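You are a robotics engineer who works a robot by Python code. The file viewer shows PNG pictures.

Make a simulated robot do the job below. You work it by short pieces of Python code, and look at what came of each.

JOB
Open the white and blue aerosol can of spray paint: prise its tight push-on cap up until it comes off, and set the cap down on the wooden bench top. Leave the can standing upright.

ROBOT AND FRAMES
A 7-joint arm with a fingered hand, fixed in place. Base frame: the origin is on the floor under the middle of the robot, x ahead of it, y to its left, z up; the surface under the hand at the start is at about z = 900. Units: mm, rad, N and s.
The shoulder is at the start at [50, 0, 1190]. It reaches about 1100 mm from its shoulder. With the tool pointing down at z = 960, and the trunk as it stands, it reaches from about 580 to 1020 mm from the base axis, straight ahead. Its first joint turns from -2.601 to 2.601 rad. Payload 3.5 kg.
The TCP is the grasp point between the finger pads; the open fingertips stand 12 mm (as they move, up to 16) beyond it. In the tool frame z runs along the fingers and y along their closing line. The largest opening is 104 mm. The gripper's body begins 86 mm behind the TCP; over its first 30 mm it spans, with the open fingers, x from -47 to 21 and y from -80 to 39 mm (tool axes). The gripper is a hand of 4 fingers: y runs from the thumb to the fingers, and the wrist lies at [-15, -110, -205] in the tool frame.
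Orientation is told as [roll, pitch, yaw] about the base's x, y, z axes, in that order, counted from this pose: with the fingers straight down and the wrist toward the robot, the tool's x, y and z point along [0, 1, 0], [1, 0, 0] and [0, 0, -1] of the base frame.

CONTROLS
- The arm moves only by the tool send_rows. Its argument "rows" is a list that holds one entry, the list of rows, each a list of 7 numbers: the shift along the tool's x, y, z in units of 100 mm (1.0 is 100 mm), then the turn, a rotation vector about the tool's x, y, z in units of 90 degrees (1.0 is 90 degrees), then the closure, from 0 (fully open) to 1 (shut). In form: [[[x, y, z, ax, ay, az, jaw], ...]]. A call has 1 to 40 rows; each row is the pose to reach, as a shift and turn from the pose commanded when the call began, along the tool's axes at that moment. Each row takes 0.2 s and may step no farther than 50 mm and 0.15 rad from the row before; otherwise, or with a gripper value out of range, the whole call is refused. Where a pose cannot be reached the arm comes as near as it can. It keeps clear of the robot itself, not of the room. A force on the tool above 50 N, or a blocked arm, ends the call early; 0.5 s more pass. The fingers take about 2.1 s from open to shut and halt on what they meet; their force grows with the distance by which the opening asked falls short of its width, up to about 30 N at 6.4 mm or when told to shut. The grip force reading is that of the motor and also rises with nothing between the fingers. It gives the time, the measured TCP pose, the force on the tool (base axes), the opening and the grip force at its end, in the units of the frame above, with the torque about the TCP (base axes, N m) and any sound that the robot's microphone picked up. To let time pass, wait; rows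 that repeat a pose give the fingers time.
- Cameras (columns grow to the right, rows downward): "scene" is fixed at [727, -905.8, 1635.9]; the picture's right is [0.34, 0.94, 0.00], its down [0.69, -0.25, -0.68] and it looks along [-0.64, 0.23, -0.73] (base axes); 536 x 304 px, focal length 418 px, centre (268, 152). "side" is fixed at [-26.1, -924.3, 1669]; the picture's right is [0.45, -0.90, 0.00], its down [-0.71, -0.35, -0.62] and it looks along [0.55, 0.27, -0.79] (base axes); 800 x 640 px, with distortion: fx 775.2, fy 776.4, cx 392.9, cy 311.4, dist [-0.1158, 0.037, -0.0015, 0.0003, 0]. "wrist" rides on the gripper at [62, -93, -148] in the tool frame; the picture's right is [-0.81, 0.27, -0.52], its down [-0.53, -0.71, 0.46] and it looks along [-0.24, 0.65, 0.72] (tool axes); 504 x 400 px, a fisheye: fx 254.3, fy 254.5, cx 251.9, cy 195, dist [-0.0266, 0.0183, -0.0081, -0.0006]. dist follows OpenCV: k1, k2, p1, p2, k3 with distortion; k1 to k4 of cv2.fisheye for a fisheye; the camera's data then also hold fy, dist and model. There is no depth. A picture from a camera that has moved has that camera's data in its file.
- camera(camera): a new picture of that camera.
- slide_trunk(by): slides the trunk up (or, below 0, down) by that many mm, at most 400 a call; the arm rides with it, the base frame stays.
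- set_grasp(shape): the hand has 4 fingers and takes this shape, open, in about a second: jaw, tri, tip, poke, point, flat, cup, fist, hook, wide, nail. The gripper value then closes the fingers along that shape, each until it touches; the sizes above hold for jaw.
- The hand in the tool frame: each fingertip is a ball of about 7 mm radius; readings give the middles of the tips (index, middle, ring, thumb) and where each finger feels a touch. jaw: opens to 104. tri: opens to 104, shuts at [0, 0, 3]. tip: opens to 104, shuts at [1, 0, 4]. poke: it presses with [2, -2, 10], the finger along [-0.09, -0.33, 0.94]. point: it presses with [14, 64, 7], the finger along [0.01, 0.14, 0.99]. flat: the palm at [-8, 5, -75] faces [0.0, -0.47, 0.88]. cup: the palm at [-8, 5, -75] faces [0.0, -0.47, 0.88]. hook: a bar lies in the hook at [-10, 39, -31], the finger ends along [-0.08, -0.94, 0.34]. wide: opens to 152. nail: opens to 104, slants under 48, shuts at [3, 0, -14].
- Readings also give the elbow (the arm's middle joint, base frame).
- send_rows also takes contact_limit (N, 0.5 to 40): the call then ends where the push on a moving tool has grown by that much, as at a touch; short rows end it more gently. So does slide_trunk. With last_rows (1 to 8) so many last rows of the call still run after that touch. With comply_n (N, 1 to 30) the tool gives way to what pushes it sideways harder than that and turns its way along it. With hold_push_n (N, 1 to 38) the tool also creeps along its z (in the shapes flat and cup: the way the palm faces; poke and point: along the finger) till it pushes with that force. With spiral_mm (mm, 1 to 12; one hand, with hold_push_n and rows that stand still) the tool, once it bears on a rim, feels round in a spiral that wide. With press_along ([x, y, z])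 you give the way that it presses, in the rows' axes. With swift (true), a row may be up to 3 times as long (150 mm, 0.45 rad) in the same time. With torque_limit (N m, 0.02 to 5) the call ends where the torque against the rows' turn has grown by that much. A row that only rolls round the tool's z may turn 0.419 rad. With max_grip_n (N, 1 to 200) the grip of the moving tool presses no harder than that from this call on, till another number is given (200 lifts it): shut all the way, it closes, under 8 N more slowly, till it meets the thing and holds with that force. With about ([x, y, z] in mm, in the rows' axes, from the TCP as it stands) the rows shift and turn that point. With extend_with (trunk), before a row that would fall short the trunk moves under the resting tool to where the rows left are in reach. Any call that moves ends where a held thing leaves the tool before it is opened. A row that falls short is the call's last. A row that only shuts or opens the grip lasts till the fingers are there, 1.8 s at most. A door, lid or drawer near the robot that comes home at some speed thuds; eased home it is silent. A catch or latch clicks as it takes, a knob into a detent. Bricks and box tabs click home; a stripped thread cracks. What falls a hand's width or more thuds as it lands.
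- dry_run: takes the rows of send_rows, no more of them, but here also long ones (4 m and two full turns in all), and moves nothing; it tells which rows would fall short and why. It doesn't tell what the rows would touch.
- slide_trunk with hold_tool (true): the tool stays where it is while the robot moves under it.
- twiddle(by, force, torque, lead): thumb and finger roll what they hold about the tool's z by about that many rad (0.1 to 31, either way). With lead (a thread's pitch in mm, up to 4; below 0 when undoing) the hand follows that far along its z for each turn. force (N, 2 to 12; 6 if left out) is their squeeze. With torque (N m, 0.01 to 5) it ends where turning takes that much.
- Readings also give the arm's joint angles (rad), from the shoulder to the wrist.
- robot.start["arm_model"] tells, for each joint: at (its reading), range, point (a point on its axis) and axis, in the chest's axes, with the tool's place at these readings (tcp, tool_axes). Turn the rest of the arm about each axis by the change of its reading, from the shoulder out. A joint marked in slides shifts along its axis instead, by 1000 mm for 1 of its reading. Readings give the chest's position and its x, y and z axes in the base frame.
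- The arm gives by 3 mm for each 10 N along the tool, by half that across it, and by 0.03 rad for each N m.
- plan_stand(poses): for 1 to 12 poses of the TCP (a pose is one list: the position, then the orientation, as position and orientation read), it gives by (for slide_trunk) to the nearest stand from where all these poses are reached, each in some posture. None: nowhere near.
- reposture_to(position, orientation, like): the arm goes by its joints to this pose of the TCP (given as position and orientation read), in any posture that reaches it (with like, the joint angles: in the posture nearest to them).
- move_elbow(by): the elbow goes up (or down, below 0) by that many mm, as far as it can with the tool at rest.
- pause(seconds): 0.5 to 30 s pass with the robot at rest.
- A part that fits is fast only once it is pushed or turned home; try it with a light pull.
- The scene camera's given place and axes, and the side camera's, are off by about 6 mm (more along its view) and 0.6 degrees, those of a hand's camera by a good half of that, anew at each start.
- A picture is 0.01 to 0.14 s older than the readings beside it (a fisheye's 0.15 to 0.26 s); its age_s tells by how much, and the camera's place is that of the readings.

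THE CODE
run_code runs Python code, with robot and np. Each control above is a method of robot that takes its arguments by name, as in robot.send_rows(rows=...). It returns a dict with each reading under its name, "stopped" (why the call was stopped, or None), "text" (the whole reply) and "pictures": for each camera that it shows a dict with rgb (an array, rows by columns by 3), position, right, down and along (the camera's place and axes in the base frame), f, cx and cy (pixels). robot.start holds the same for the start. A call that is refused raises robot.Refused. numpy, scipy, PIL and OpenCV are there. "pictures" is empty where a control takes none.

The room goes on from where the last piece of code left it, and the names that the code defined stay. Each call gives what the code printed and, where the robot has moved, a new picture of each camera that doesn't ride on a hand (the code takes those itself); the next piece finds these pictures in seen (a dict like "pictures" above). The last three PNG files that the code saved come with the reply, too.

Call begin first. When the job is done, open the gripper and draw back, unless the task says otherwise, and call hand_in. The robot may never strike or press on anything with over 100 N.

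Request:
begin()

```text
The code runs in /workdir/runs/start0.
time: 0.0
position: [312.4, -719.8, 1208.3]
orientation: [-0.002, -0.001, 0.001]
force: [0.0, 0.2, 0.5]
wrist_torque: [-0.03, -0.02, 0.03]
grip_width: 103.6
grasp_force: 0.1
shape: jaw
fingertips: [[6.3, 58.0, 3.3], [-10.8, 57.8, 3.3], [-27.9, 59.0, 0.5], [0.2, -58.8, 2.2]]
joint angles: [1.365, 1.862, 0.213, 0.169, 0.634, -1.682, -1.234]
elbow: [185.4, -638.0, 1387.3]
trunk travel left (down, up): [-675.0, 35.0]
chest position: [-0.8, -0.5, 1188.7]
chest axes: [[1.0, -0.0002, 0.0009], [0.0002, 1.0, 0.0007], [-0.0009, -0.0007, 1.0]]
at 0 s; pictures: scene, side
```

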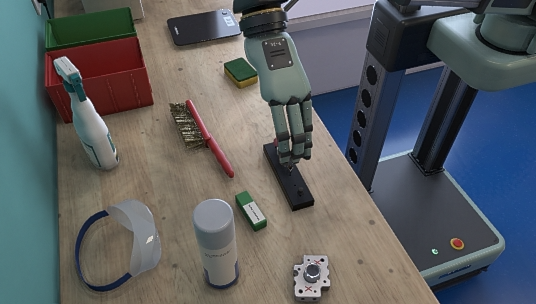

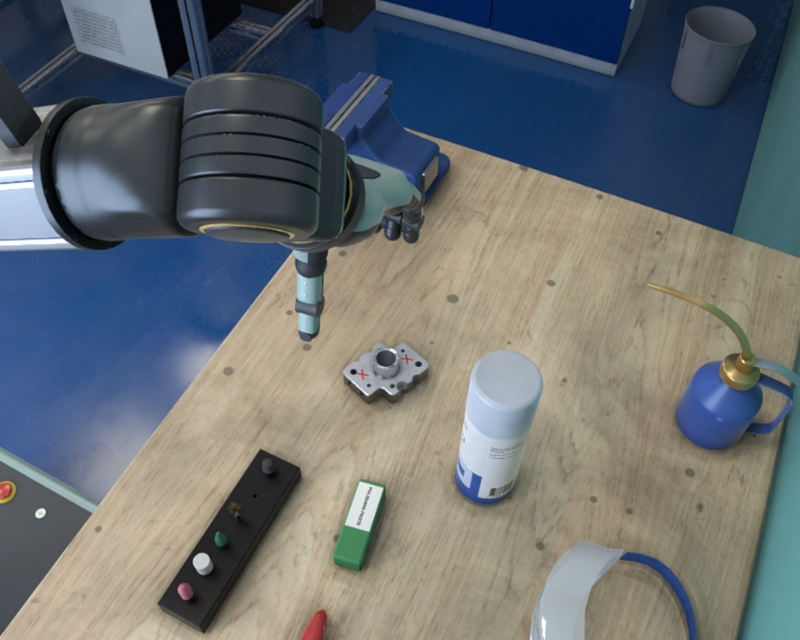

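```python
import numpy as np, cv2
from PIL import Image
s=robot.start
for k,v in s.items():
    if k!='pictures': print(k,':',v)
for k,p in s['pictures'].items():
    print(k,{a:b for a,b in p.items() if a!='rgb'})
w=robot.camera(camera='wrist')
print(w['text'])
p=w['pictures']['wrist']
print({a:b for a,b in p.items() if a!='rgb'})
Image.fromarray(p['rgb']).resize((1008,800),Image.LANCZOS).save('w.png')
Image.fromarray(s['pictures']['scene']['rgb']).resize((1608,912),Image.LANCZOS).save('sc.png')
Image.fromarray(s['pictures']['side']['rgb'][320:540,400:620]).resize((880,880),Image.LANCZOS).save('si.png')
```

```text
stopped : None
text : time: 0.0
position: [312.4, -719.8, 1208.3]
orientation: [-0.002, -0.001, 0.001]
force: [0.0, 0.2, 0.5]
wrist_torque: [-0.03, -0.02, 0.03]
grip_width: 103.6
grasp_force: 0.1
shape: jaw
fingertips: [[6.3, 58.0, 3.3], [-10.8, 57.8, 3.3], [-27.9, 59.0, 0.5], [0.2, -58.8, 2.2]]
joint angles: [1.365, 1.862, 0.213, 0.169, 0.634, -1.682, -1.234]
elbow: [185.4, -638.0, 1387.3]
trunk travel left (down, up): [-675.0, 35.0]
chest position: [-0.8, -0.5, 1188.7]
chest axes: [[1.0, -0.0002, 0.0009], [0.0002, 1.0, 0.0007], [-0.0009, -0.0007, 1.0]]
time : 0.0
position : [312.4, -719.8, 1208.3]
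orientation : [-0.002, -0.001, 0.001]
force : [0.0, 0.2, 0.5]
wrist_torque : [-0.03, -0.02, 0.03]
grip_width : 103.6
grasp_force : 0.1
shape : jaw
fingertips : [[6.3, 58.0, 3.3], [-10.8, 57.8, 3.3], [-27.9, 59.0, 0.5], [0.2, -58.8, 2.2]]
joint angles : [1.365, 1.862, 0.213, 0.169, 0.634, -1.682, -1.234]
elbow : [185.4, -638.0, 1387.3]
trunk travel left (down, up) : [-675.0, 35.0]
chest position : [-0.8, -0.5, 1188.7]
chest axes : [[1.0, -0.0002, 0.0009], [0.0002, 1.0, 0.0007], [-0.0009, -0.0007, 1.0]]
arm_model : {'at': [1.36467, 1.86174, 0.21293, 0.16912, 0.63443, -1.68215, -1.23308], 'range': [[-2.56563, 2.56563], [0.66323, 2.40855], [0.0, 0.24435], [0.0, 0.24435], [-2.86234, 2.86234], [-2.00713, 2.00713], [-3.00197, 3.00197]], 'point': [[50.9, 0.8, -129.4], [51.0, 0.9, 0.6], [147.8, -461.3, 142.3], [184.9, -638.6, 196.7], [184.9, -638.6, 196.7], [204.5, -732.4, 225.4], [243.6, -732.4, 173.5]], 'axis': [[-0.0009, -0.0007, -1.0], [-0.9788, -0.2046, 0.001], [0.1962, -0.9375, 0.2874], [0.1962, -0.9375, 0.2874], [0.1962, -0.9375, 0.2874], [-0.7541, -0.3317, -0.5669], [0.6011, -0.0007, -0.7992]], 'slides': [False, False, True, True, False, False, False], 'tcp': [314.8, -717.6, 20.1], 'tool_axes': [[0.0002, 1.0, -0.0008], [1.0, -0.0002, -0.0009], [-0.0009, -0.0008, -1.0]]}
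scene {'position': array([ 727. , -905.8, 1635.9]), 'right': array([0.3398, 0.9405, 0.    ]), 'down': array([ 0.6874, -0.2483, -0.6825]), 'along': array([-0.6419,  0.2319, -0.7308]), 'f': 417.6, 'cx': 268.0, 'cy': 152.0, 'age_s': 0.09}
wrist {'position': array([ 219.7, -658.1, 1357. ]), 'right': array([ 0.2736, -0.8105,  0.5179]), 'down': array([-0.7137, -0.532 , -0.4555]), 'along': array([ 0.6448, -0.245 , -0.724 ]), 'f': 254.3, 'cx': 251.9, 'cy': 195.0, 'fy': 254.5, 'dist': array([-0.0266,  0.0183, -0.0081, -0.0006]), 'model': 'fisheye', 'age_s': 0.194}
side {'position': array([ -26.1, -924.3, 1669. ]), 'right': array([ 0.445 , -0.8955,  0.    ]), 'down': array([-0.7052, -0.3504, -0.6164]), 'along': array([ 0.552 ,  0.2743, -0.7875]), 'f': 775.2, 'cx': 392.9, 'cy': 311.4, 'fy': 776.4, 'dist': array([-0.1158,  0.037 , -0.0015,  0.0003,  0.    ]), 'model': 'radial', 'age_s': 0.099}
taken
{'position': array([ 219.7, -658.1, 1357. ]), 'right': array([ 0.2736, -0.8105,  0.5179]), 'down': array([-0.7137, -0.532 , -0.4555]), 'along': array([ 0.6448, -0.245 , -0.724 ]), 'f': 254.3, 'cx': 251.9, 'cy': 195.0, 'fy': 254.5, 'dist': array([-0.0266,  0.0183, -0.0081, -0.0006]), 'model': 'fisheye', 'age_s': 0.194}
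at 0 s; pictures: w.png, sc.png, si.png
```

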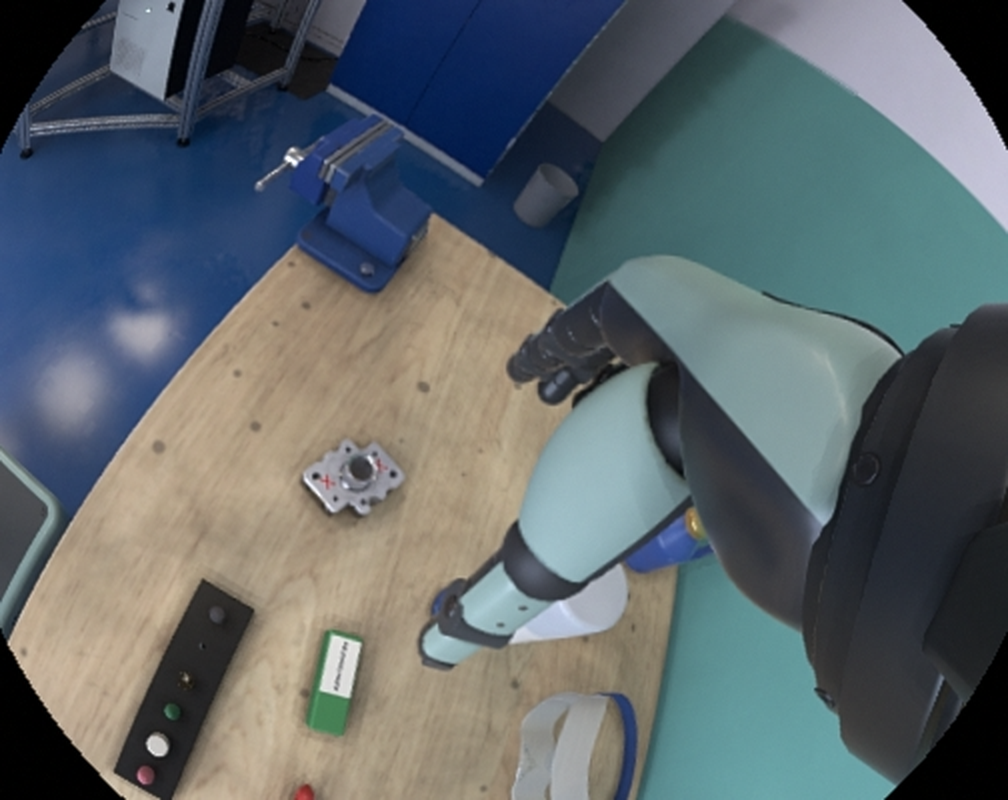

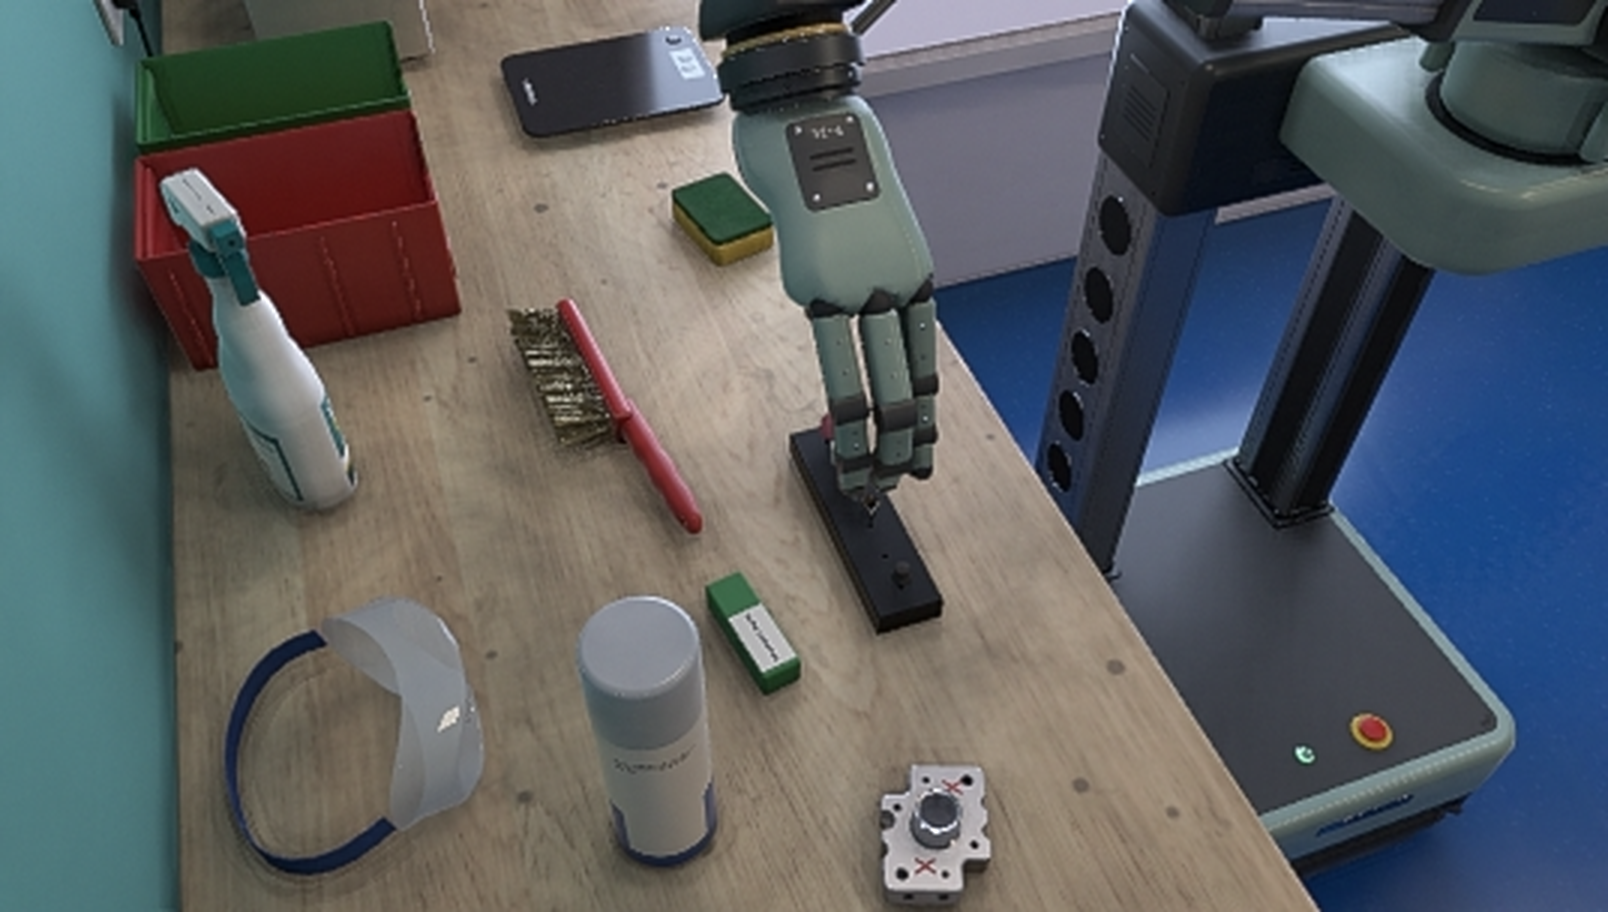

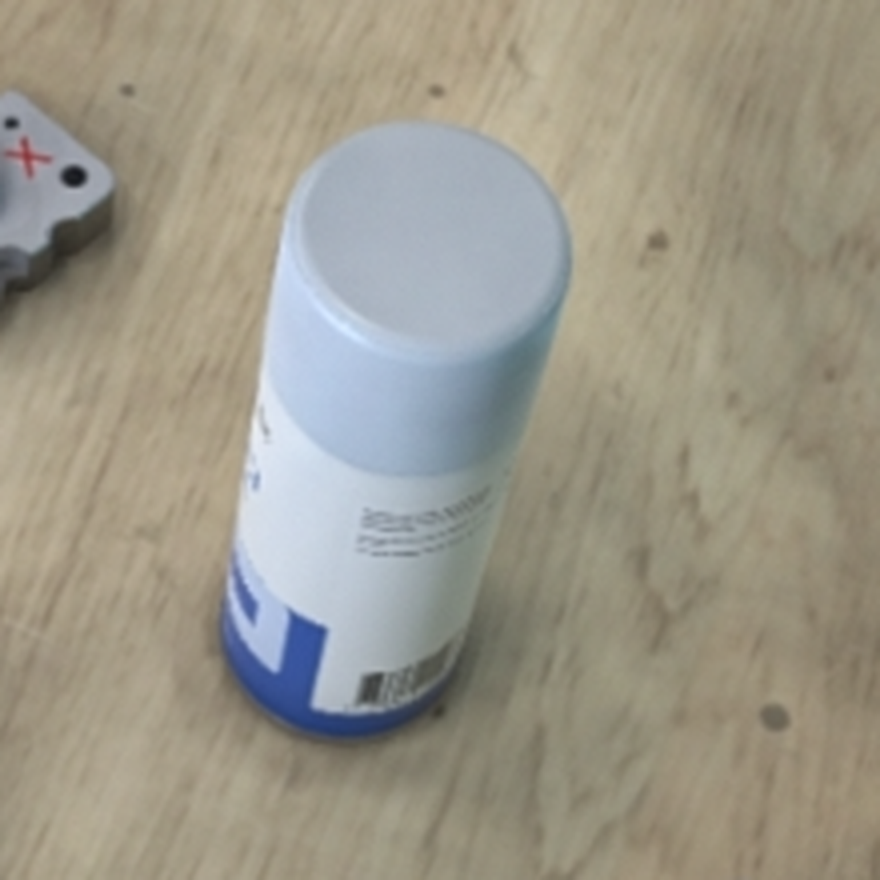

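```python
from scipy.spatial.transform import Rotation as Rot
def ray(p,u,v):
    fx=p['f']; fy=p.get('fy',fx)
    K=np.array([[fx,0,p['cx']],[0,fy,p['cy']],[0,0,1.]])
    pt=np.array([[[u,v]]],float)
    m=p.get('model')
    if m=='fisheye':
        x,y=cv2.fisheye.undistortPoints(pt,K,np.array(p['dist'],float))[0,0]
    elif m=='radial':
        x,y=cv2.undistortPoints(pt,K,np.array(p['dist'],float))[0,0]
    else:
        x,y=(u-p['cx'])/fx,(v-p['cy'])/fy
    d=x*np.array(p['right'])+y*np.array(p['down'])+np.array(p['along'])
    return np.array(p['position'],float),d/np.linalg.norm(d)
def proj(p,P):
    P=np.atleast_2d(np.array(P,float))-np.array(p['position'])
    c=np.stack([P@np.array(p['right']),P@np.array(p['down']),P@np.array(p['along'])],1)
    fx=p['f']; fy=p.get('fy',fx)
    m=p.get('model')
    if m=='fisheye':
        r=np.hypot(c[:,0],c[:,1]); th=np.arctan2(r,c[:,2]); k=p['dist']
        td=th*(1+k[0]*th**2+k[1]*th**4+k[2]*th**6+k[3]*th**8)
        x=c[:,0]/r*td; y=c[:,1]/r*td
    else:
        x=c[:,0]/c[:,2]; y=c[:,1]/c[:,2]
        if m=='radial':
            k1,k2,p1,p2,k3=p['dist']; r2=x*x+y*y; g=1+k1*r2+k2*r2**2+k3*r2**3
            x,y=x*g+2*p1*x*y+p2*(r2+2*x*x), y*g+p1*(r2+2*y*y)+2*p2*x*y
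    return np.stack([fx*x+p['cx'],fy*y+p['cy']],1)
def tri(rs):
    A=np.zeros((3,3));b=np.zeros(3)
    for o,d in rs:
        M=np.eye(3)-np.outer(d,d);A+=M;b+=M@o
    X=np.linalg.solve(A,b)
    return X,[np.linalg.norm(np.cross(X-o,d)) for o,d in rs]
def onz(p,u,v,z):
    o,d=ray(p,u,v); return o+d*(z-o[2])/d[2]
SC=s['pictures']['scene'];SI=s['pictures']['side'];W0=p
print('cap top',tri([ray(SC,638/3-.33,645/3-.33),ray(SI,400+433/4-.4,320+232/4-.4)]))
print('X1',tri([ray(SC,953/3-.33,787/3-.33),ray(SI,363,374.5),ray(W0,327/2,482/2)]))
print('X2',tri([ray(SC,925/3-.33,866/3-.33),ray(SI,407,359),ray(W0,380/2,467/2)]))
print('knot',tri([ray(SC,1115/3-.33,667/3-.33),ray(SI,228,371),ray(W0,159/2,447/2)]))
print('knot',tri([ray(SC,525/3-.33,798/3-.33),ray(SI,593.5,499),ray(W0,514/2,684/2)]))
for n,(u,v) in dict(visebase=(447,165),visetop=(365,77),oil=(715,420),corner=(420,133),edge=(100,500),wall=(780,450),far=(797,258)).items():
    print(n,onz(SI,u,v,900))
```

```text
cap top (array([ 351.0774686 , -855.2476759 , 1100.53759816]), [np.float64(6.026940479667567), np.float64(6.02694047966751)])
X1 (array([ 396.97094635, -680.75727785,  922.86236118]), [np.float64(7.335739096101815), np.float64(5.953303748342316), np.float64(1.7512463047442806)])
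X2 (array([ 438.6770225 , -717.71083925,  923.18241396]), [np.float64(7.779624793358413), np.float64(6.919660632163537), np.float64(1.37782180642121)])
knot (array([ 341.17312327, -529.2345714 ,  902.49472577]), [np.float64(8.509627384299913), np.float64(6.876673532278586), np.float64(1.6784163109975594)])
knot (array([ 324.26450655, -940.96729564,  937.74656179]), [np.float64(1.3419746851716758), np.float64(36.97876417731371), np.float64(36.28416366917289)])
visebase [ 795.41574374 -605.75653196  900.        ]
visetop [ 936.57267095 -393.85849101  900.        ]
oil [  535.78250201 -1061.53526184   900.        ]
corner [ 844.67318394 -538.36909813  900.        ]
edge [ 140.59587967 -488.21945173  900.        ]
wall [  529.35441829 -1139.42238143   900.        ]
far [  842.96246795 -1112.73240434   900.        ]
at 0 s; pictures: none, as the robot has not moved
```

```python
R0=np.array([[0,1,0],[1,0,0],[0,0,-1.]]).T
def o2R(o): return Rot.from_euler('xyz',o).as_matrix()@R0
def R2o(R): return Rot.from_matrix(R@R0.T).as_euler('xyz')
class St: pass
st=St(); st.p=np.array(s['position'],float); st.R=o2R([0,0,0]); st.j=0.0; st.last=s
def brief(r):
    keys=['time','position','orientation','force','wrist_torque','grip_width','grasp_force']
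    print(' | '.join(f"{k[:5]} {r.get(k)}" for k in keys), '| stop',r['stopped'])
    for l in r['text'].split('\n'):
        if not any(l.startswith(k) for k in keys+['shape','fingertips','joint angles','elbow','trunk','chest']): print('   ',l)
def mkrows(poses):
    rows=[]
    for P,R,j in poses:
        d=st.R.T@(np.array(P)-st.p)/100
        rv=Rot.from_matrix(st.R.T@R).as_rotvec()/(np.pi/2)
        rows.append([*map(float,d),*map(float,rv),float(j)])
    return rows
def interp(P,R,j,step=25,rstep=0.1,n=None):
    P=np.array(P,float)
    rv=Rot.from_matrix(st.R.T@R).as_rotvec()
    if n is None: n=int(max(1,np.ceil(np.linalg.norm(P-st.p)/step),np.ceil(np.linalg.norm(rv)/rstep)))
    return [(st.p+(P-st.p)*t,st.R@Rot.from_rotvec(rv*t).as_matrix(),j) for t in np.arange(1,n+1)/n]
def send(poses,quiet=False,**kw):
    r=robot.send_rows(rows=[mkrows(poses)],**kw)
    st.last=r
    if r['stopped'] or any(k in kw for k in('hold_push_n','comply_n')):
        st.p=np.array(r['position'],float); st.R=o2R(r['orientation'])
    else:
        st.p=np.array(poses[-1][0],float); st.R=poses[-1][1]
    st.j=poses[-1][2]
    if not quiet: brief(r)
    return r
def go(P=None,R=None,j=None,step=25,rstep=0.1,n=None,hold=0,quiet=False,**kw):
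    P=st.p if P is None else P; R=st.R if R is None else R; j=st.j if j is None else j
    ps=interp(P,R,j,step,rstep,n); ps+= [ps[-1]]*hold
    while ps:
        r=send(ps[:40],quiet=quiet,**kw); ps=ps[40:]
        if r['stopped']: break
    return r
def dry(P,R):
    r=robot.dry_run(rows=[mkrows(interp(P,R,st.j,n=10))]); print(r['text']); return r
def shot(cam,name=None,scale=2,crop=None):
    p=robot.camera(camera=cam)['pictures'][cam]
    if name:
        im=p['rgb'] if crop is None else p['rgb'][crop[1]:crop[3],crop[0]:crop[2]]
        Image.fromarray(im).resize((im.shape[1]*scale,im.shape[0]*scale),Image.LANCZOS).save(name)
    return p
Rt=o2R([0,0,-1.2])
dry([300,-720,1208],Rt)
```

```text
every row is in reach
fingertips at the last pose, as now bent (base frame): [[328.0, -771.0, 1206.0], [312.0, -778.0, 1205.0], [297.0, -784.0, 1209.0], [280.0, -664.0, 1207.0]]
at 0 s; pictures: scene, side
```

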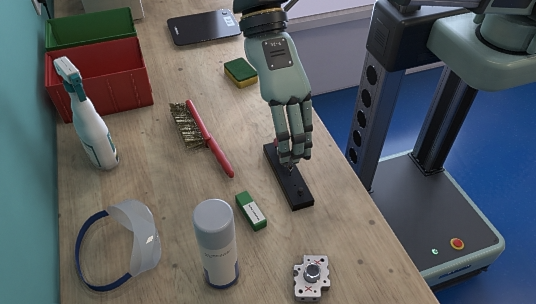

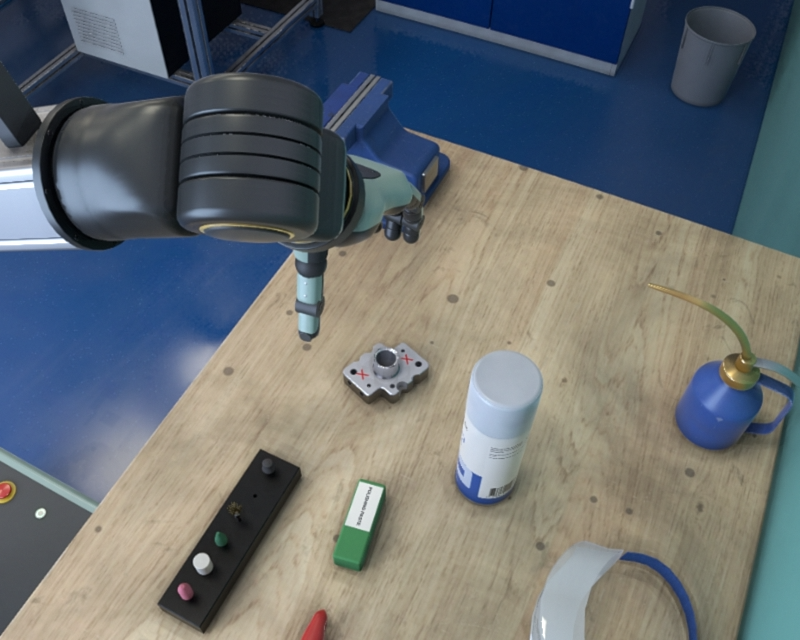

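```python
r=go([290,-720,1208],Rt)
print(r['text'])
W1=shot('wrist','w.png')
```

```text
time 3.5 | posit [291.7, -717.7, 1207.9] | orien [0.005, 0.001, -1.199] | force [0.3, 0.2, -0.4] | wrist [0.04, -0.02, 0.02] | grip_ 103.6 | grasp 0.0 | stop None
    joints allow a turn about the tool's z of: [1.745, -1.047]
time: 3.5
position: [291.7, -717.7, 1207.9]
orientation: [0.005, 0.001, -1.199]
force: [0.3, 0.2, -0.4]
wrist_torque: [0.04, -0.02, 0.02]
grip_width: 103.6
grasp_force: 0.0
shape: jaw
fingertips: [[6.3, 58.0, 3.3], [-10.8, 57.8, 3.3], [-27.9, 59.0, 0.5], [0.2, -58.8, 2.2]]
joint angles: [1.278, 1.904, 0.164, 0.122, 0.052, -1.262, -0.077]
elbow: [210.3, -529.0, 1381.0]
joints allow a turn about the tool's z of: [1.745, -1.047]
trunk travel left (down, up): [-675.0, 35.0]
chest position: [-0.8, -0.4, 1188.7]
chest axes: [[1.0, 0.0, 0.0008], [0.0, 1.0, 0.0006], [-0.0008, -0.0006, 1.0]]
at 3 s; pictures: scene, side, w.png
```

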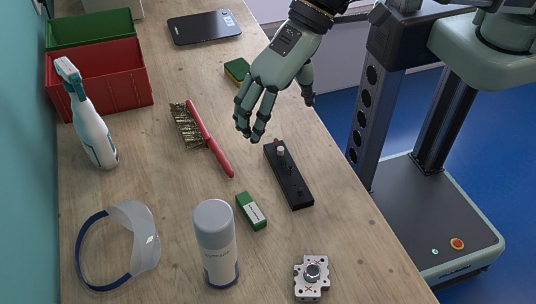

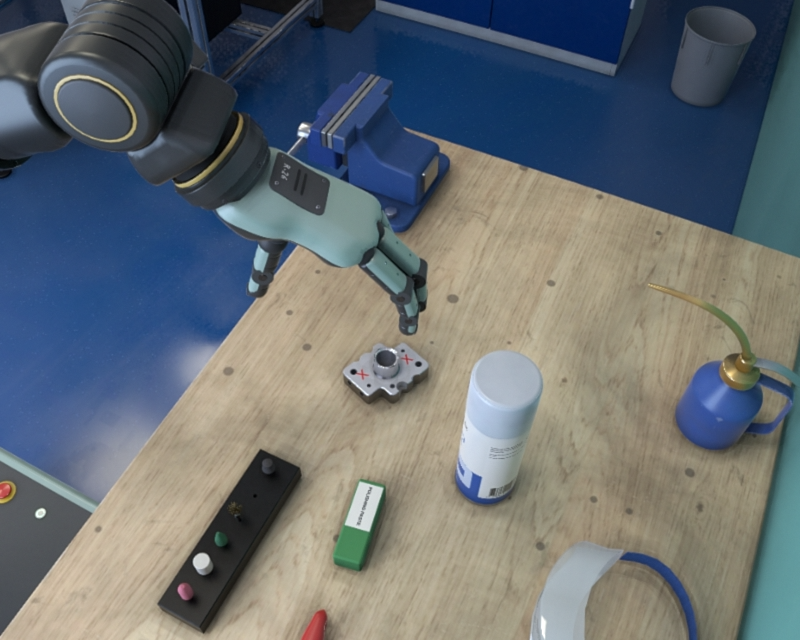

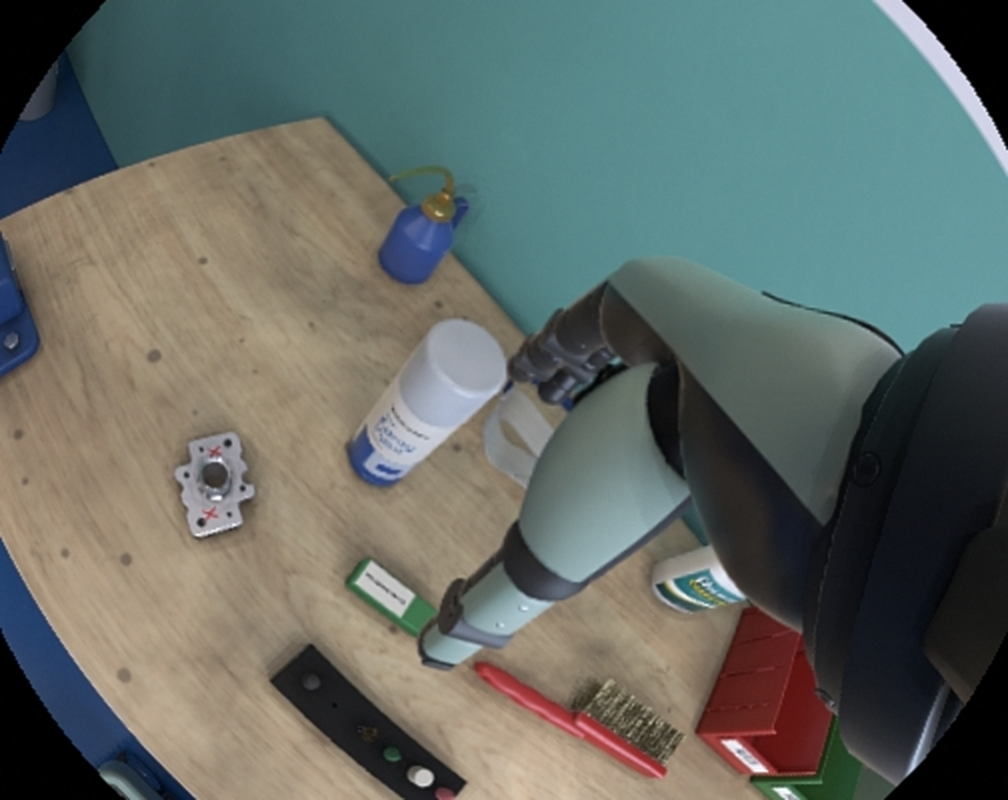

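```python
r=go([295,-830,1150],Rt,hold=2)
W2=shot('wrist','w.png')
c=proj(W2,[351,-855,1030])[0].astype(int);print(c)
Image.fromarray(W2['rgb'][c[1]-80:c[1]+80,c[0]-80:c[0]+80]).resize((960,960),Image.LANCZOS).save('w2.png')
```

```text
time 5.0 | posit [296.7, -828.4, 1151.2] | orien [0.005, 0.001, -1.199] | force [-0.5, 0.0, 0.6] | wrist [0.01, 0.0, -0.01] | grip_ 103.7 | grasp 0.0 | stop None
    mean force: [0.6, -0.76, 0.18]
    joints allow a turn about the tool's z of: [1.571, -1.222]
[180 225]
at 5 s; pictures: scene, side, w.png, w2.png
```

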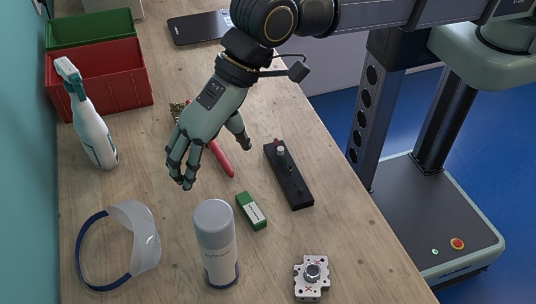

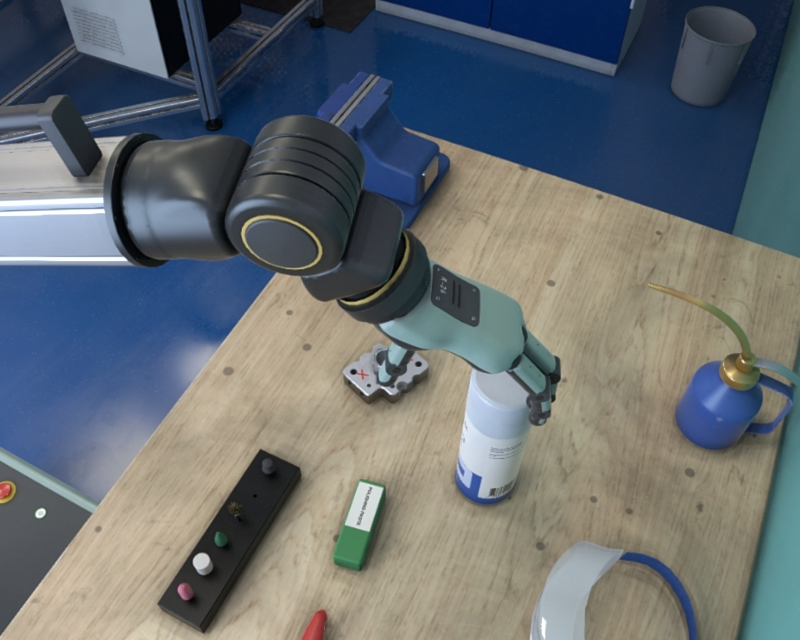

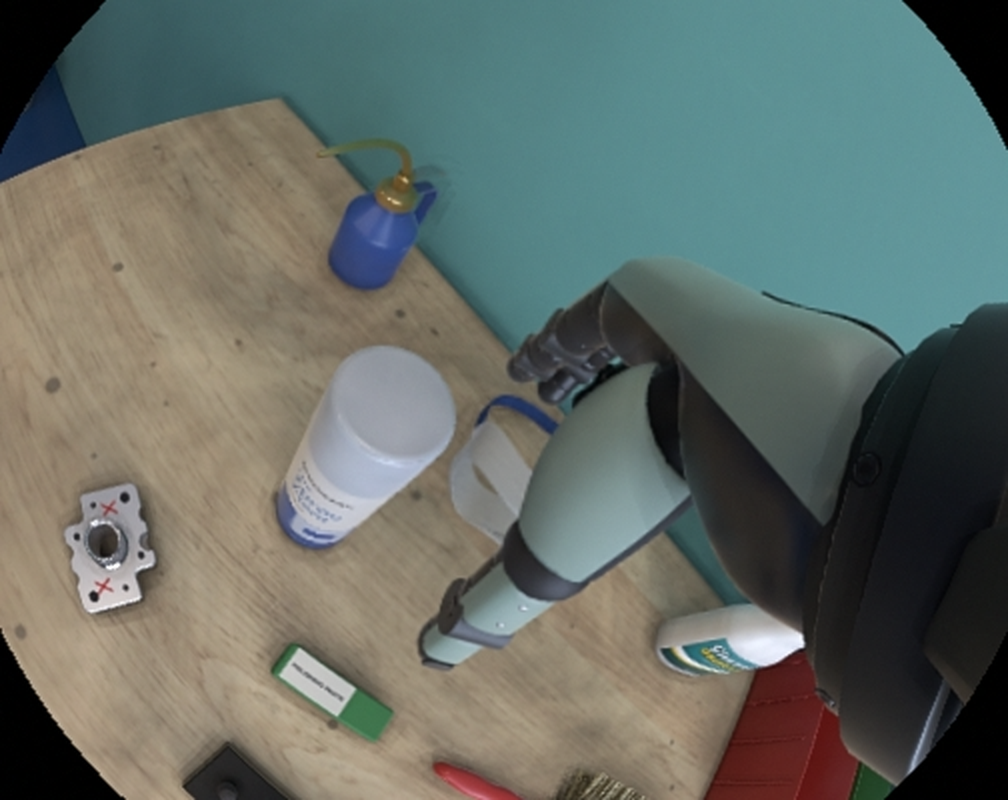

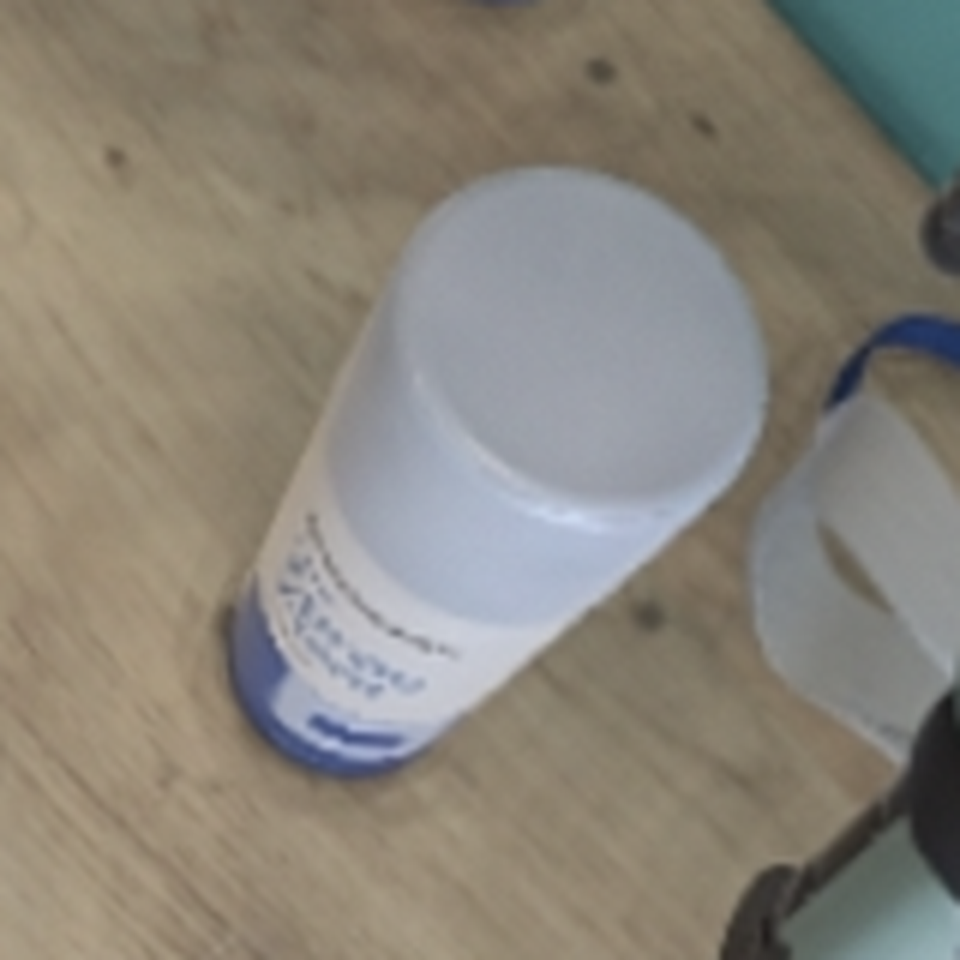

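```python
a=ray(W1,466/2-.25,358/2-.25); b=ray(W2,100+585/6-.42,145+338/6-.42)
print(tri([a,b]))
print(tri([a,b,ray(SC,638/3-.33,645/3-.33),ray(SI,400+433/4-.4,320+232/4-.4)]))
from PIL import ImageDraw
def overlay(p,C,r,zs,half=80,sc=5):
    c=proj(p,[C[0],C[1],np.mean(zs)])[0].astype(int)
    im=Image.fromarray(p['rgb']).crop((c[0]-half,c[1]-half,c[0]+half,c[1]+half)).resize((2*half*sc,)*2,Image.LANCZOS)
    d=ImageDraw.Draw(im)
    t=np.linspace(0,2*np.pi,48)
    for z in zs:
        q=proj(p,np.stack([C[0]+r*np.cos(t),C[1]+r*np.sin(t),z+0*t],1))
        q=(q-c+half+.5)*sc
        for x,y in q: d.ellipse((x-1.2,y-1.2,x+1.2,y+1.2),fill='red')
    return im
def tile(ims,name):
    h=max(i.height for i in ims); o=Image.new('RGB',(sum(i.width for i in ims),h)); x=0
    for i in ims: o.paste(i,(x,0)); x+=i.width
    o.save(name)
C=tri([a,b])[0]
tile([overlay(q,C,31,[C[2],C[2]-52,902]) for q in (W1,W2)],'o1.png')
tile([overlay(SI,C,31,[C[2],C[2]-52,902],100,4),overlay(SC,C,31,[C[2],C[2]-52,902],66,6)],'o2.png')
```

```text
(array([ 355.01556951, -860.59813524, 1083.18202198]), [np.float64(0.21478295829700533), np.float64(0.21478295829696814)])
(array([ 352.35215242, -853.23244394, 1096.12990124]), [np.float64(3.538330000043868), np.float64(1.0320593685092734), np.float64(8.382060040869792), np.float64(4.761417297868591)])
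at 5 s; pictures: o1.png, o2.png
```

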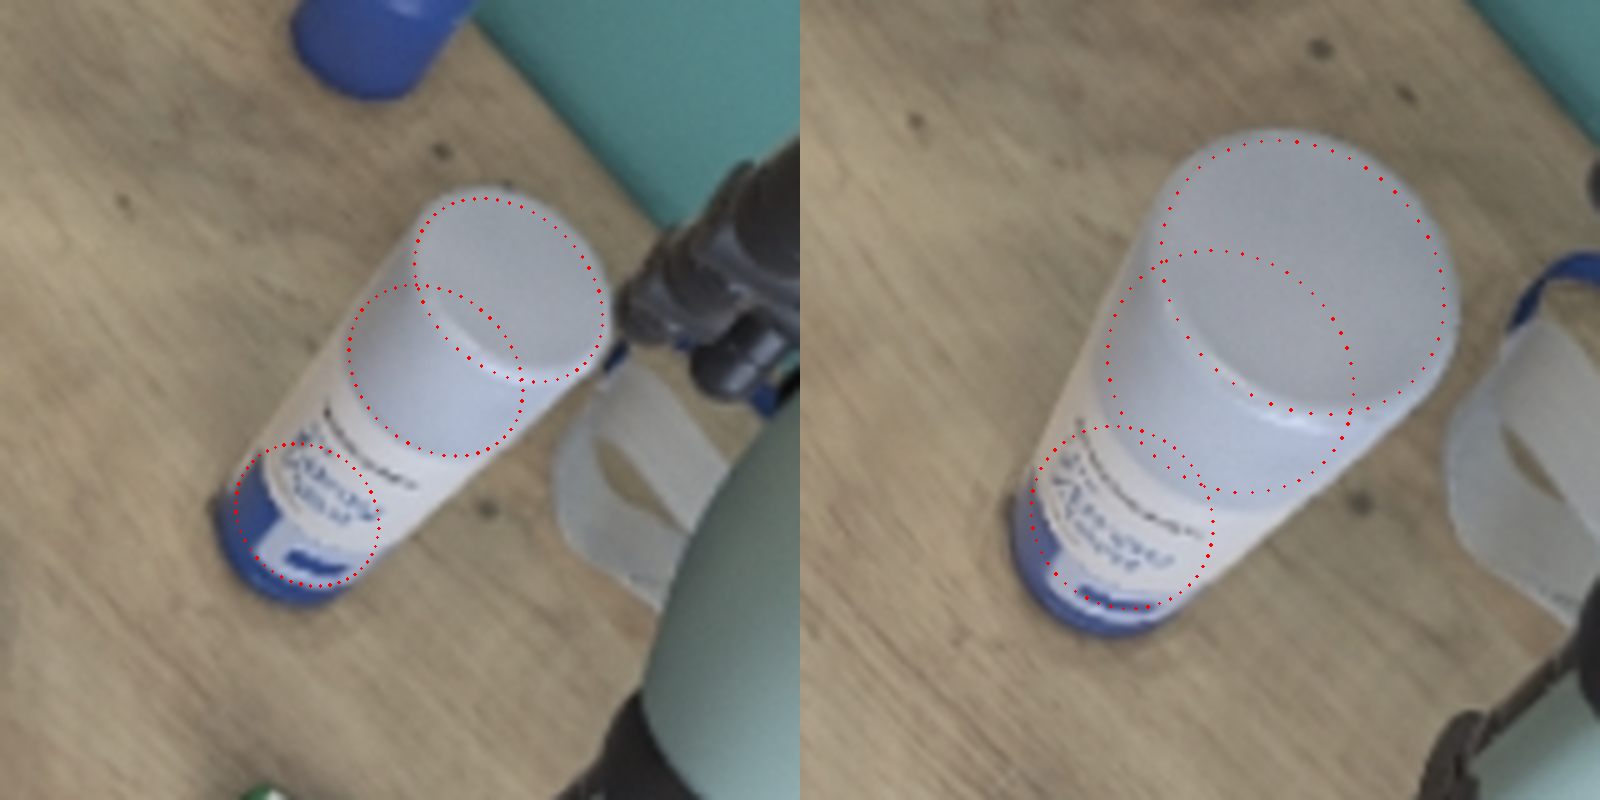

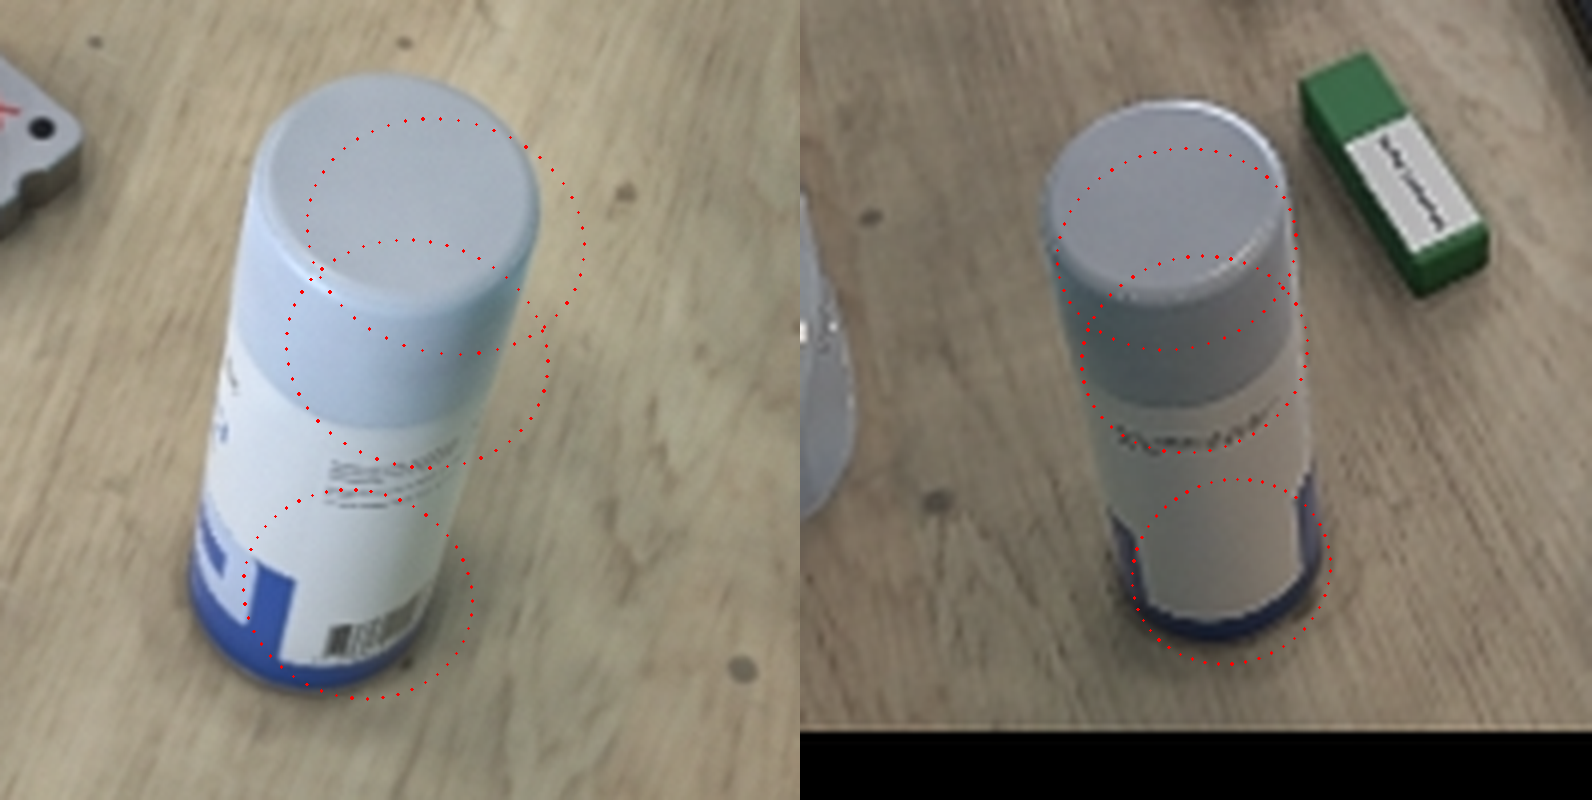

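```python
from scipy.optimize import least_squares
def unc(p,pts,half,sc,xoff=0):
    c=proj(p,[C[0],C[1],np.mean([C[2],C[2]-52,902])])[0].astype(int)
    return (np.array(pts,float)-[xoff,0])/sc+c-half-.5
obs=[(W1,'t',unc(W1,[(485,185),(440,198),(560,212),(600,262),(613,315),(600,358)],80,5)),
     (W1,'b',unc(W1,[(218,520),(232,570),(262,596),(298,605),(340,594)],80,5)),
     (W1,'s',unc(W1,[(352,385),(385,432),(450,459)],80,5)),
     (W2,'t',unc(W2,[(1282,128),(1205,152),(1375,160),(1440,230),(1460,310),(1440,385)],80,5,800)),
     (W2,'b',unc(W2,[(1012,530),(1030,590),(1065,624),(1110,637),(1160,624)],80,5,800)),
     (W2,'s',unc(W2,[(1100,400),(1150,470),(1240,510)],80,5,800))]
def res(x):
    out=[]
    for p,k,pts in obs:
        z={'t':x[3],'b':902,'s':x[4]}[k]
        for u,v in pts:
            P=onz(p,u,v,z); out.append(np.hypot(P[0]-x[0],P[1]-x[1])-x[2])
    return out
f=least_squares(res,[351,-853,33,1092,1040]);print(f.x,np.round(f.fun,1))
x=f.x
tile([overlay(q,x[:2],x[2],[x[3],x[4],902]) for q in (W1,W2)],'o1.png')
```

```text
[ 352.89947815 -850.86900444   32.05845238 1097.51796173 1046.5039204 ] [ 0.5  0.5  0.5 -0.9 -1.5 -1.   0.5  1.2  0.6 -0.6 -1.   0.7  0.9 -0.3
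 -0.1 -1.5  0.3  0.8  0.8  1.6 -0.8 -0.4  0.4  0.6  0.5 -0.9 -1.3 -0. ]
at 5 s; pictures: o1.png
```

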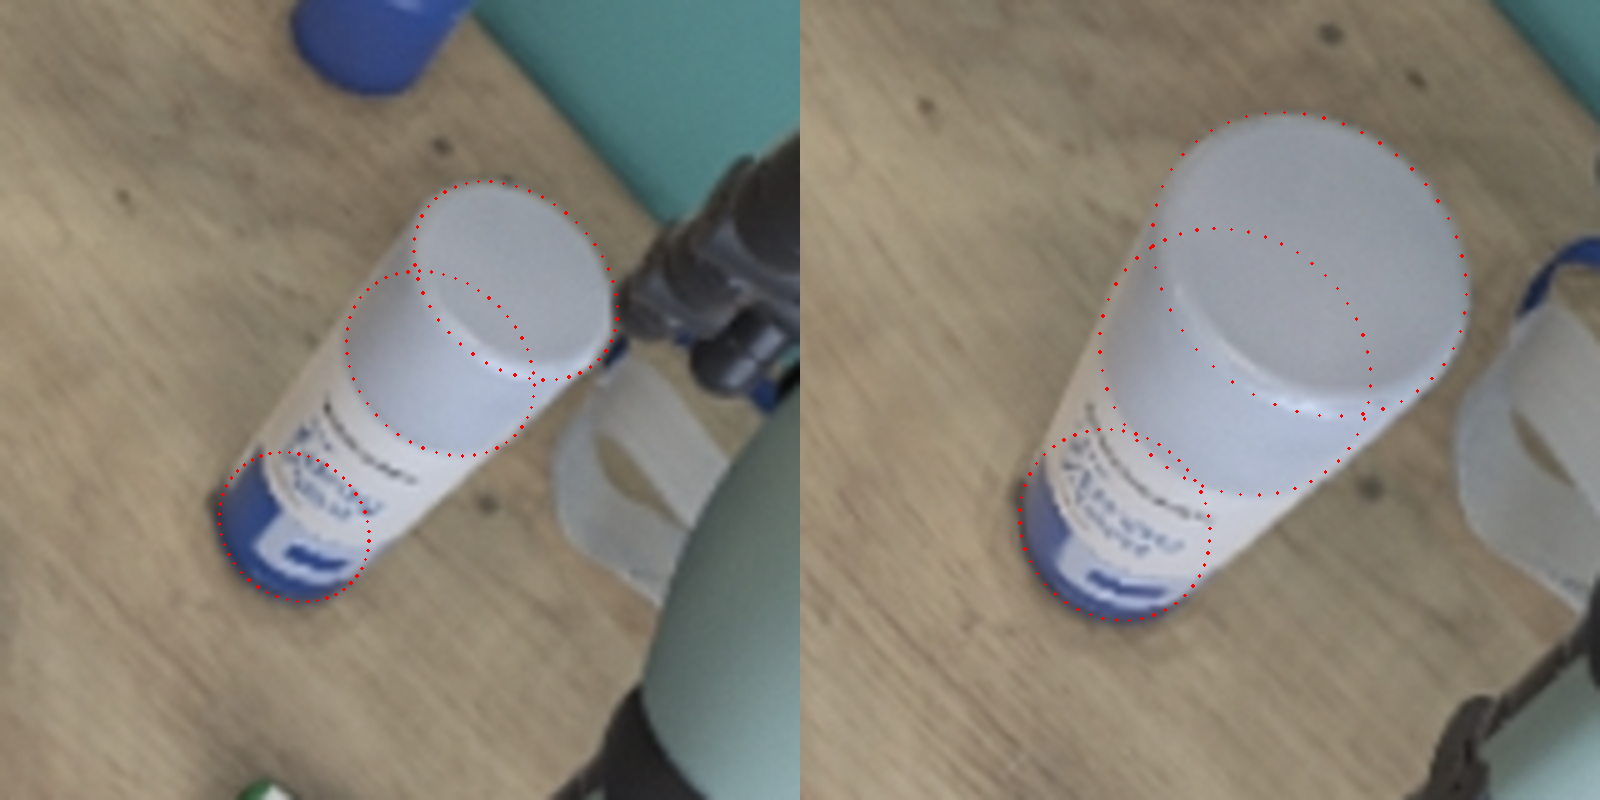

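```python
CAN=np.array([353,-851.])
off=np.array([1.7,1.6,1.0])
Pg=np.array([*CAN,1075.])+Rt[:,0]*4-off
go([Pg[0],Pg[1],1135],Rt,hold=1)
r=go(Pg,Rt,step=8,contact_limit=5)
r=robot.pause(seconds=2);brief(r)
W3=shot('wrist','w.png')
```

```text
time 6.1 | posit [358.3, -850.7, 1135.6] | orien [0.004, 0.001, -1.199] | force [-0.3, 0.7, -0.2] | wrist [0.0, -0.02, -0.01] | grip_ 103.7 | grasp 0.1 | stop None
    joints allow a turn about the tool's z of: [1.222, -0.873]
time 9.0 | posit [356.7, -849.4, 1076.0] | orien [0.005, 0.001, -1.199] | force [0.3, -0.3, -0.6] | wrist [0.01, -0.02, 0.04] | grip_ 103.7 | grasp 0.1 | stop None
    joints allow a turn about the tool's z of: [1.222, -1.047]
time 11.0 | posit [356.7, -849.4, 1076.2] | orien [0.005, 0.001, -1.199] | force [0.1, -0.7, -0.4] | wrist [0.03, -0.02, 0.01] | grip_ 103.7 | grasp 0.1 | stop None
    mean force: [0.04, 0.05, 0.0]
at 11 s; pictures: scene, side, w.png
```

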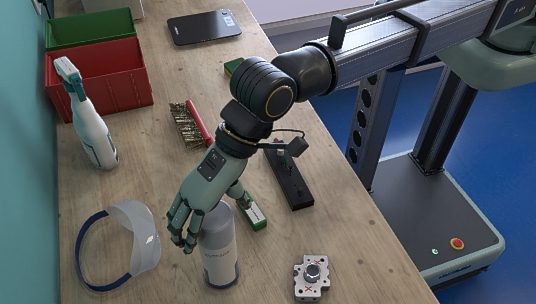

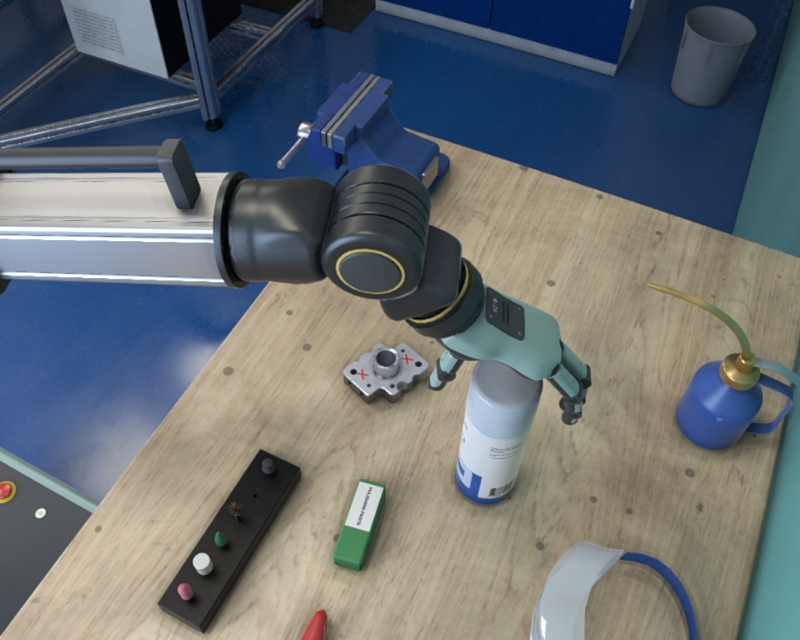

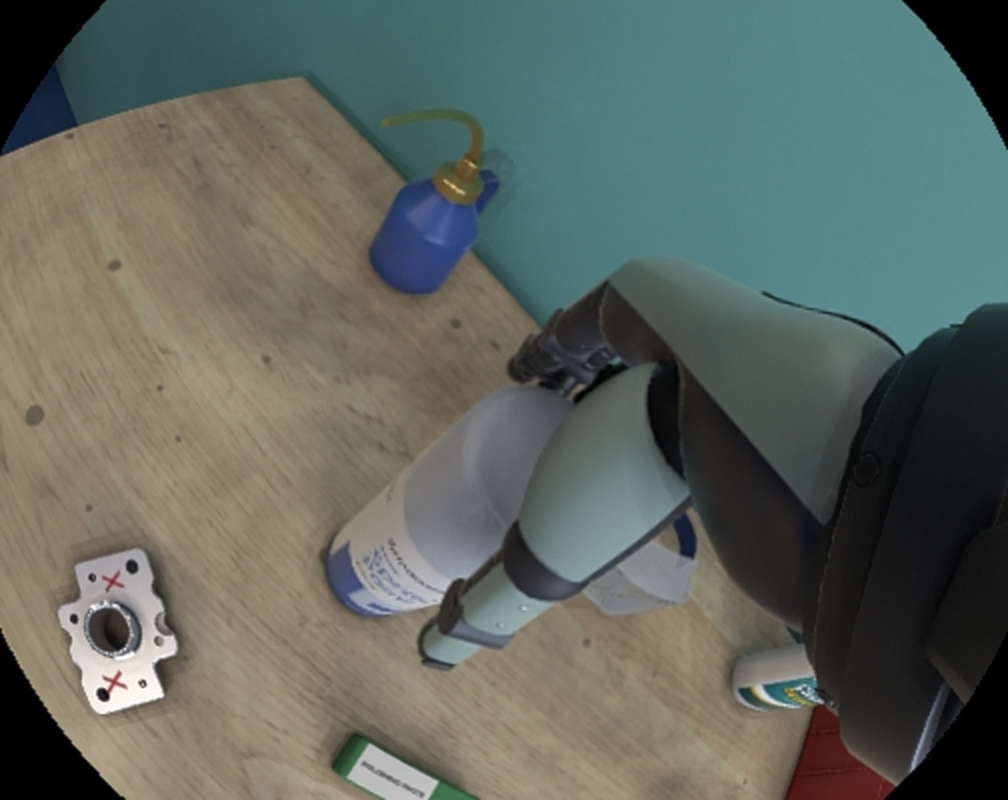

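```python
def ft(r): print('    tips',r['fingertips'])
for j in (0.25,0.30,0.335,0.37):
    r=go(j=j,hold=2,max_grip_n=6);ft(r)
W4=shot('wrist','w.png')
```

```text
time 12.6 | posit [356.7, -849.4, 1076.2] | orien [0.005, 0.001, -1.199] | force [-0.3, 0.3, 0.4] | wrist [0.0, 0.03, 0.03] | grip_ 76.8 | grasp 0.0 | stop None
    mean force: [0.03, 0.2, 0.11]
    joints allow a turn about the tool's z of: [1.222, -1.047]
    tips [[6.4, 46.3, 4.1], [-11.5, 46.5, 4.3], [-26.9, 46.6, -0.1], [-0.1, -47.2, 3.1]]
time 13.4 | posit [356.7, -849.4, 1076.2] | orien [0.005, 0.001, -1.199] | force [-0.5, 0.2, 0.2] | wrist [0.0, 0.03, 0.03] | grip_ 72.8 | grasp 0.0 | stop None
    mean force: [0.08, -0.09, -0.31]
    joints allow a turn about the tool's z of: [1.222, -1.047]
    tips [[6.0, 43.8, 4.0], [-10.5, 44.1, 3.5], [-26.6, 43.2, -0.3], [0.3, -44.1, 3.4]]
time 14.4 | posit [356.7, -849.5, 1076.2] | orien [0.005, 0.001, -1.199] | force [-0.1, 0.3, 0.0] | wrist [0.0, -0.02, -0.05] | grip_ 69.8 | grasp 0.1 | stop None
    mean force: [0.45, 0.11, 0.19]
    joints allow a turn about the tool's z of: [1.222, -1.047]
    tips [[6.4, 41.0, 3.9], [-11.1, 41.9, 4.1], [-26.6, 42.1, 0.6], [-0.5, -42.9, 3.7]]
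time 15.4 | posit [356.7, -849.6, 1076.2] | orien [0.005, 0.001, -1.199] | force [0.4, -0.7, -0.1] | wrist [-0.01, -0.02, 0.02] | grip_ 65.7 | grasp 0.0 | stop None
    mean force: [0.15, -0.4, -0.1]
    touch: [-, [-9.4, 34.2, 4.0], -, -]
    joints allow a turn about the tool's z of: [1.222, -1.047]
    tips [[5.7, 40.5, 3.7], [-11.6, 39.9, 3.4], [-26.7, 40.0, 0.7], [0.9, -40.7, 3.3]]
at 15 s; pictures: scene, side, w.png
```

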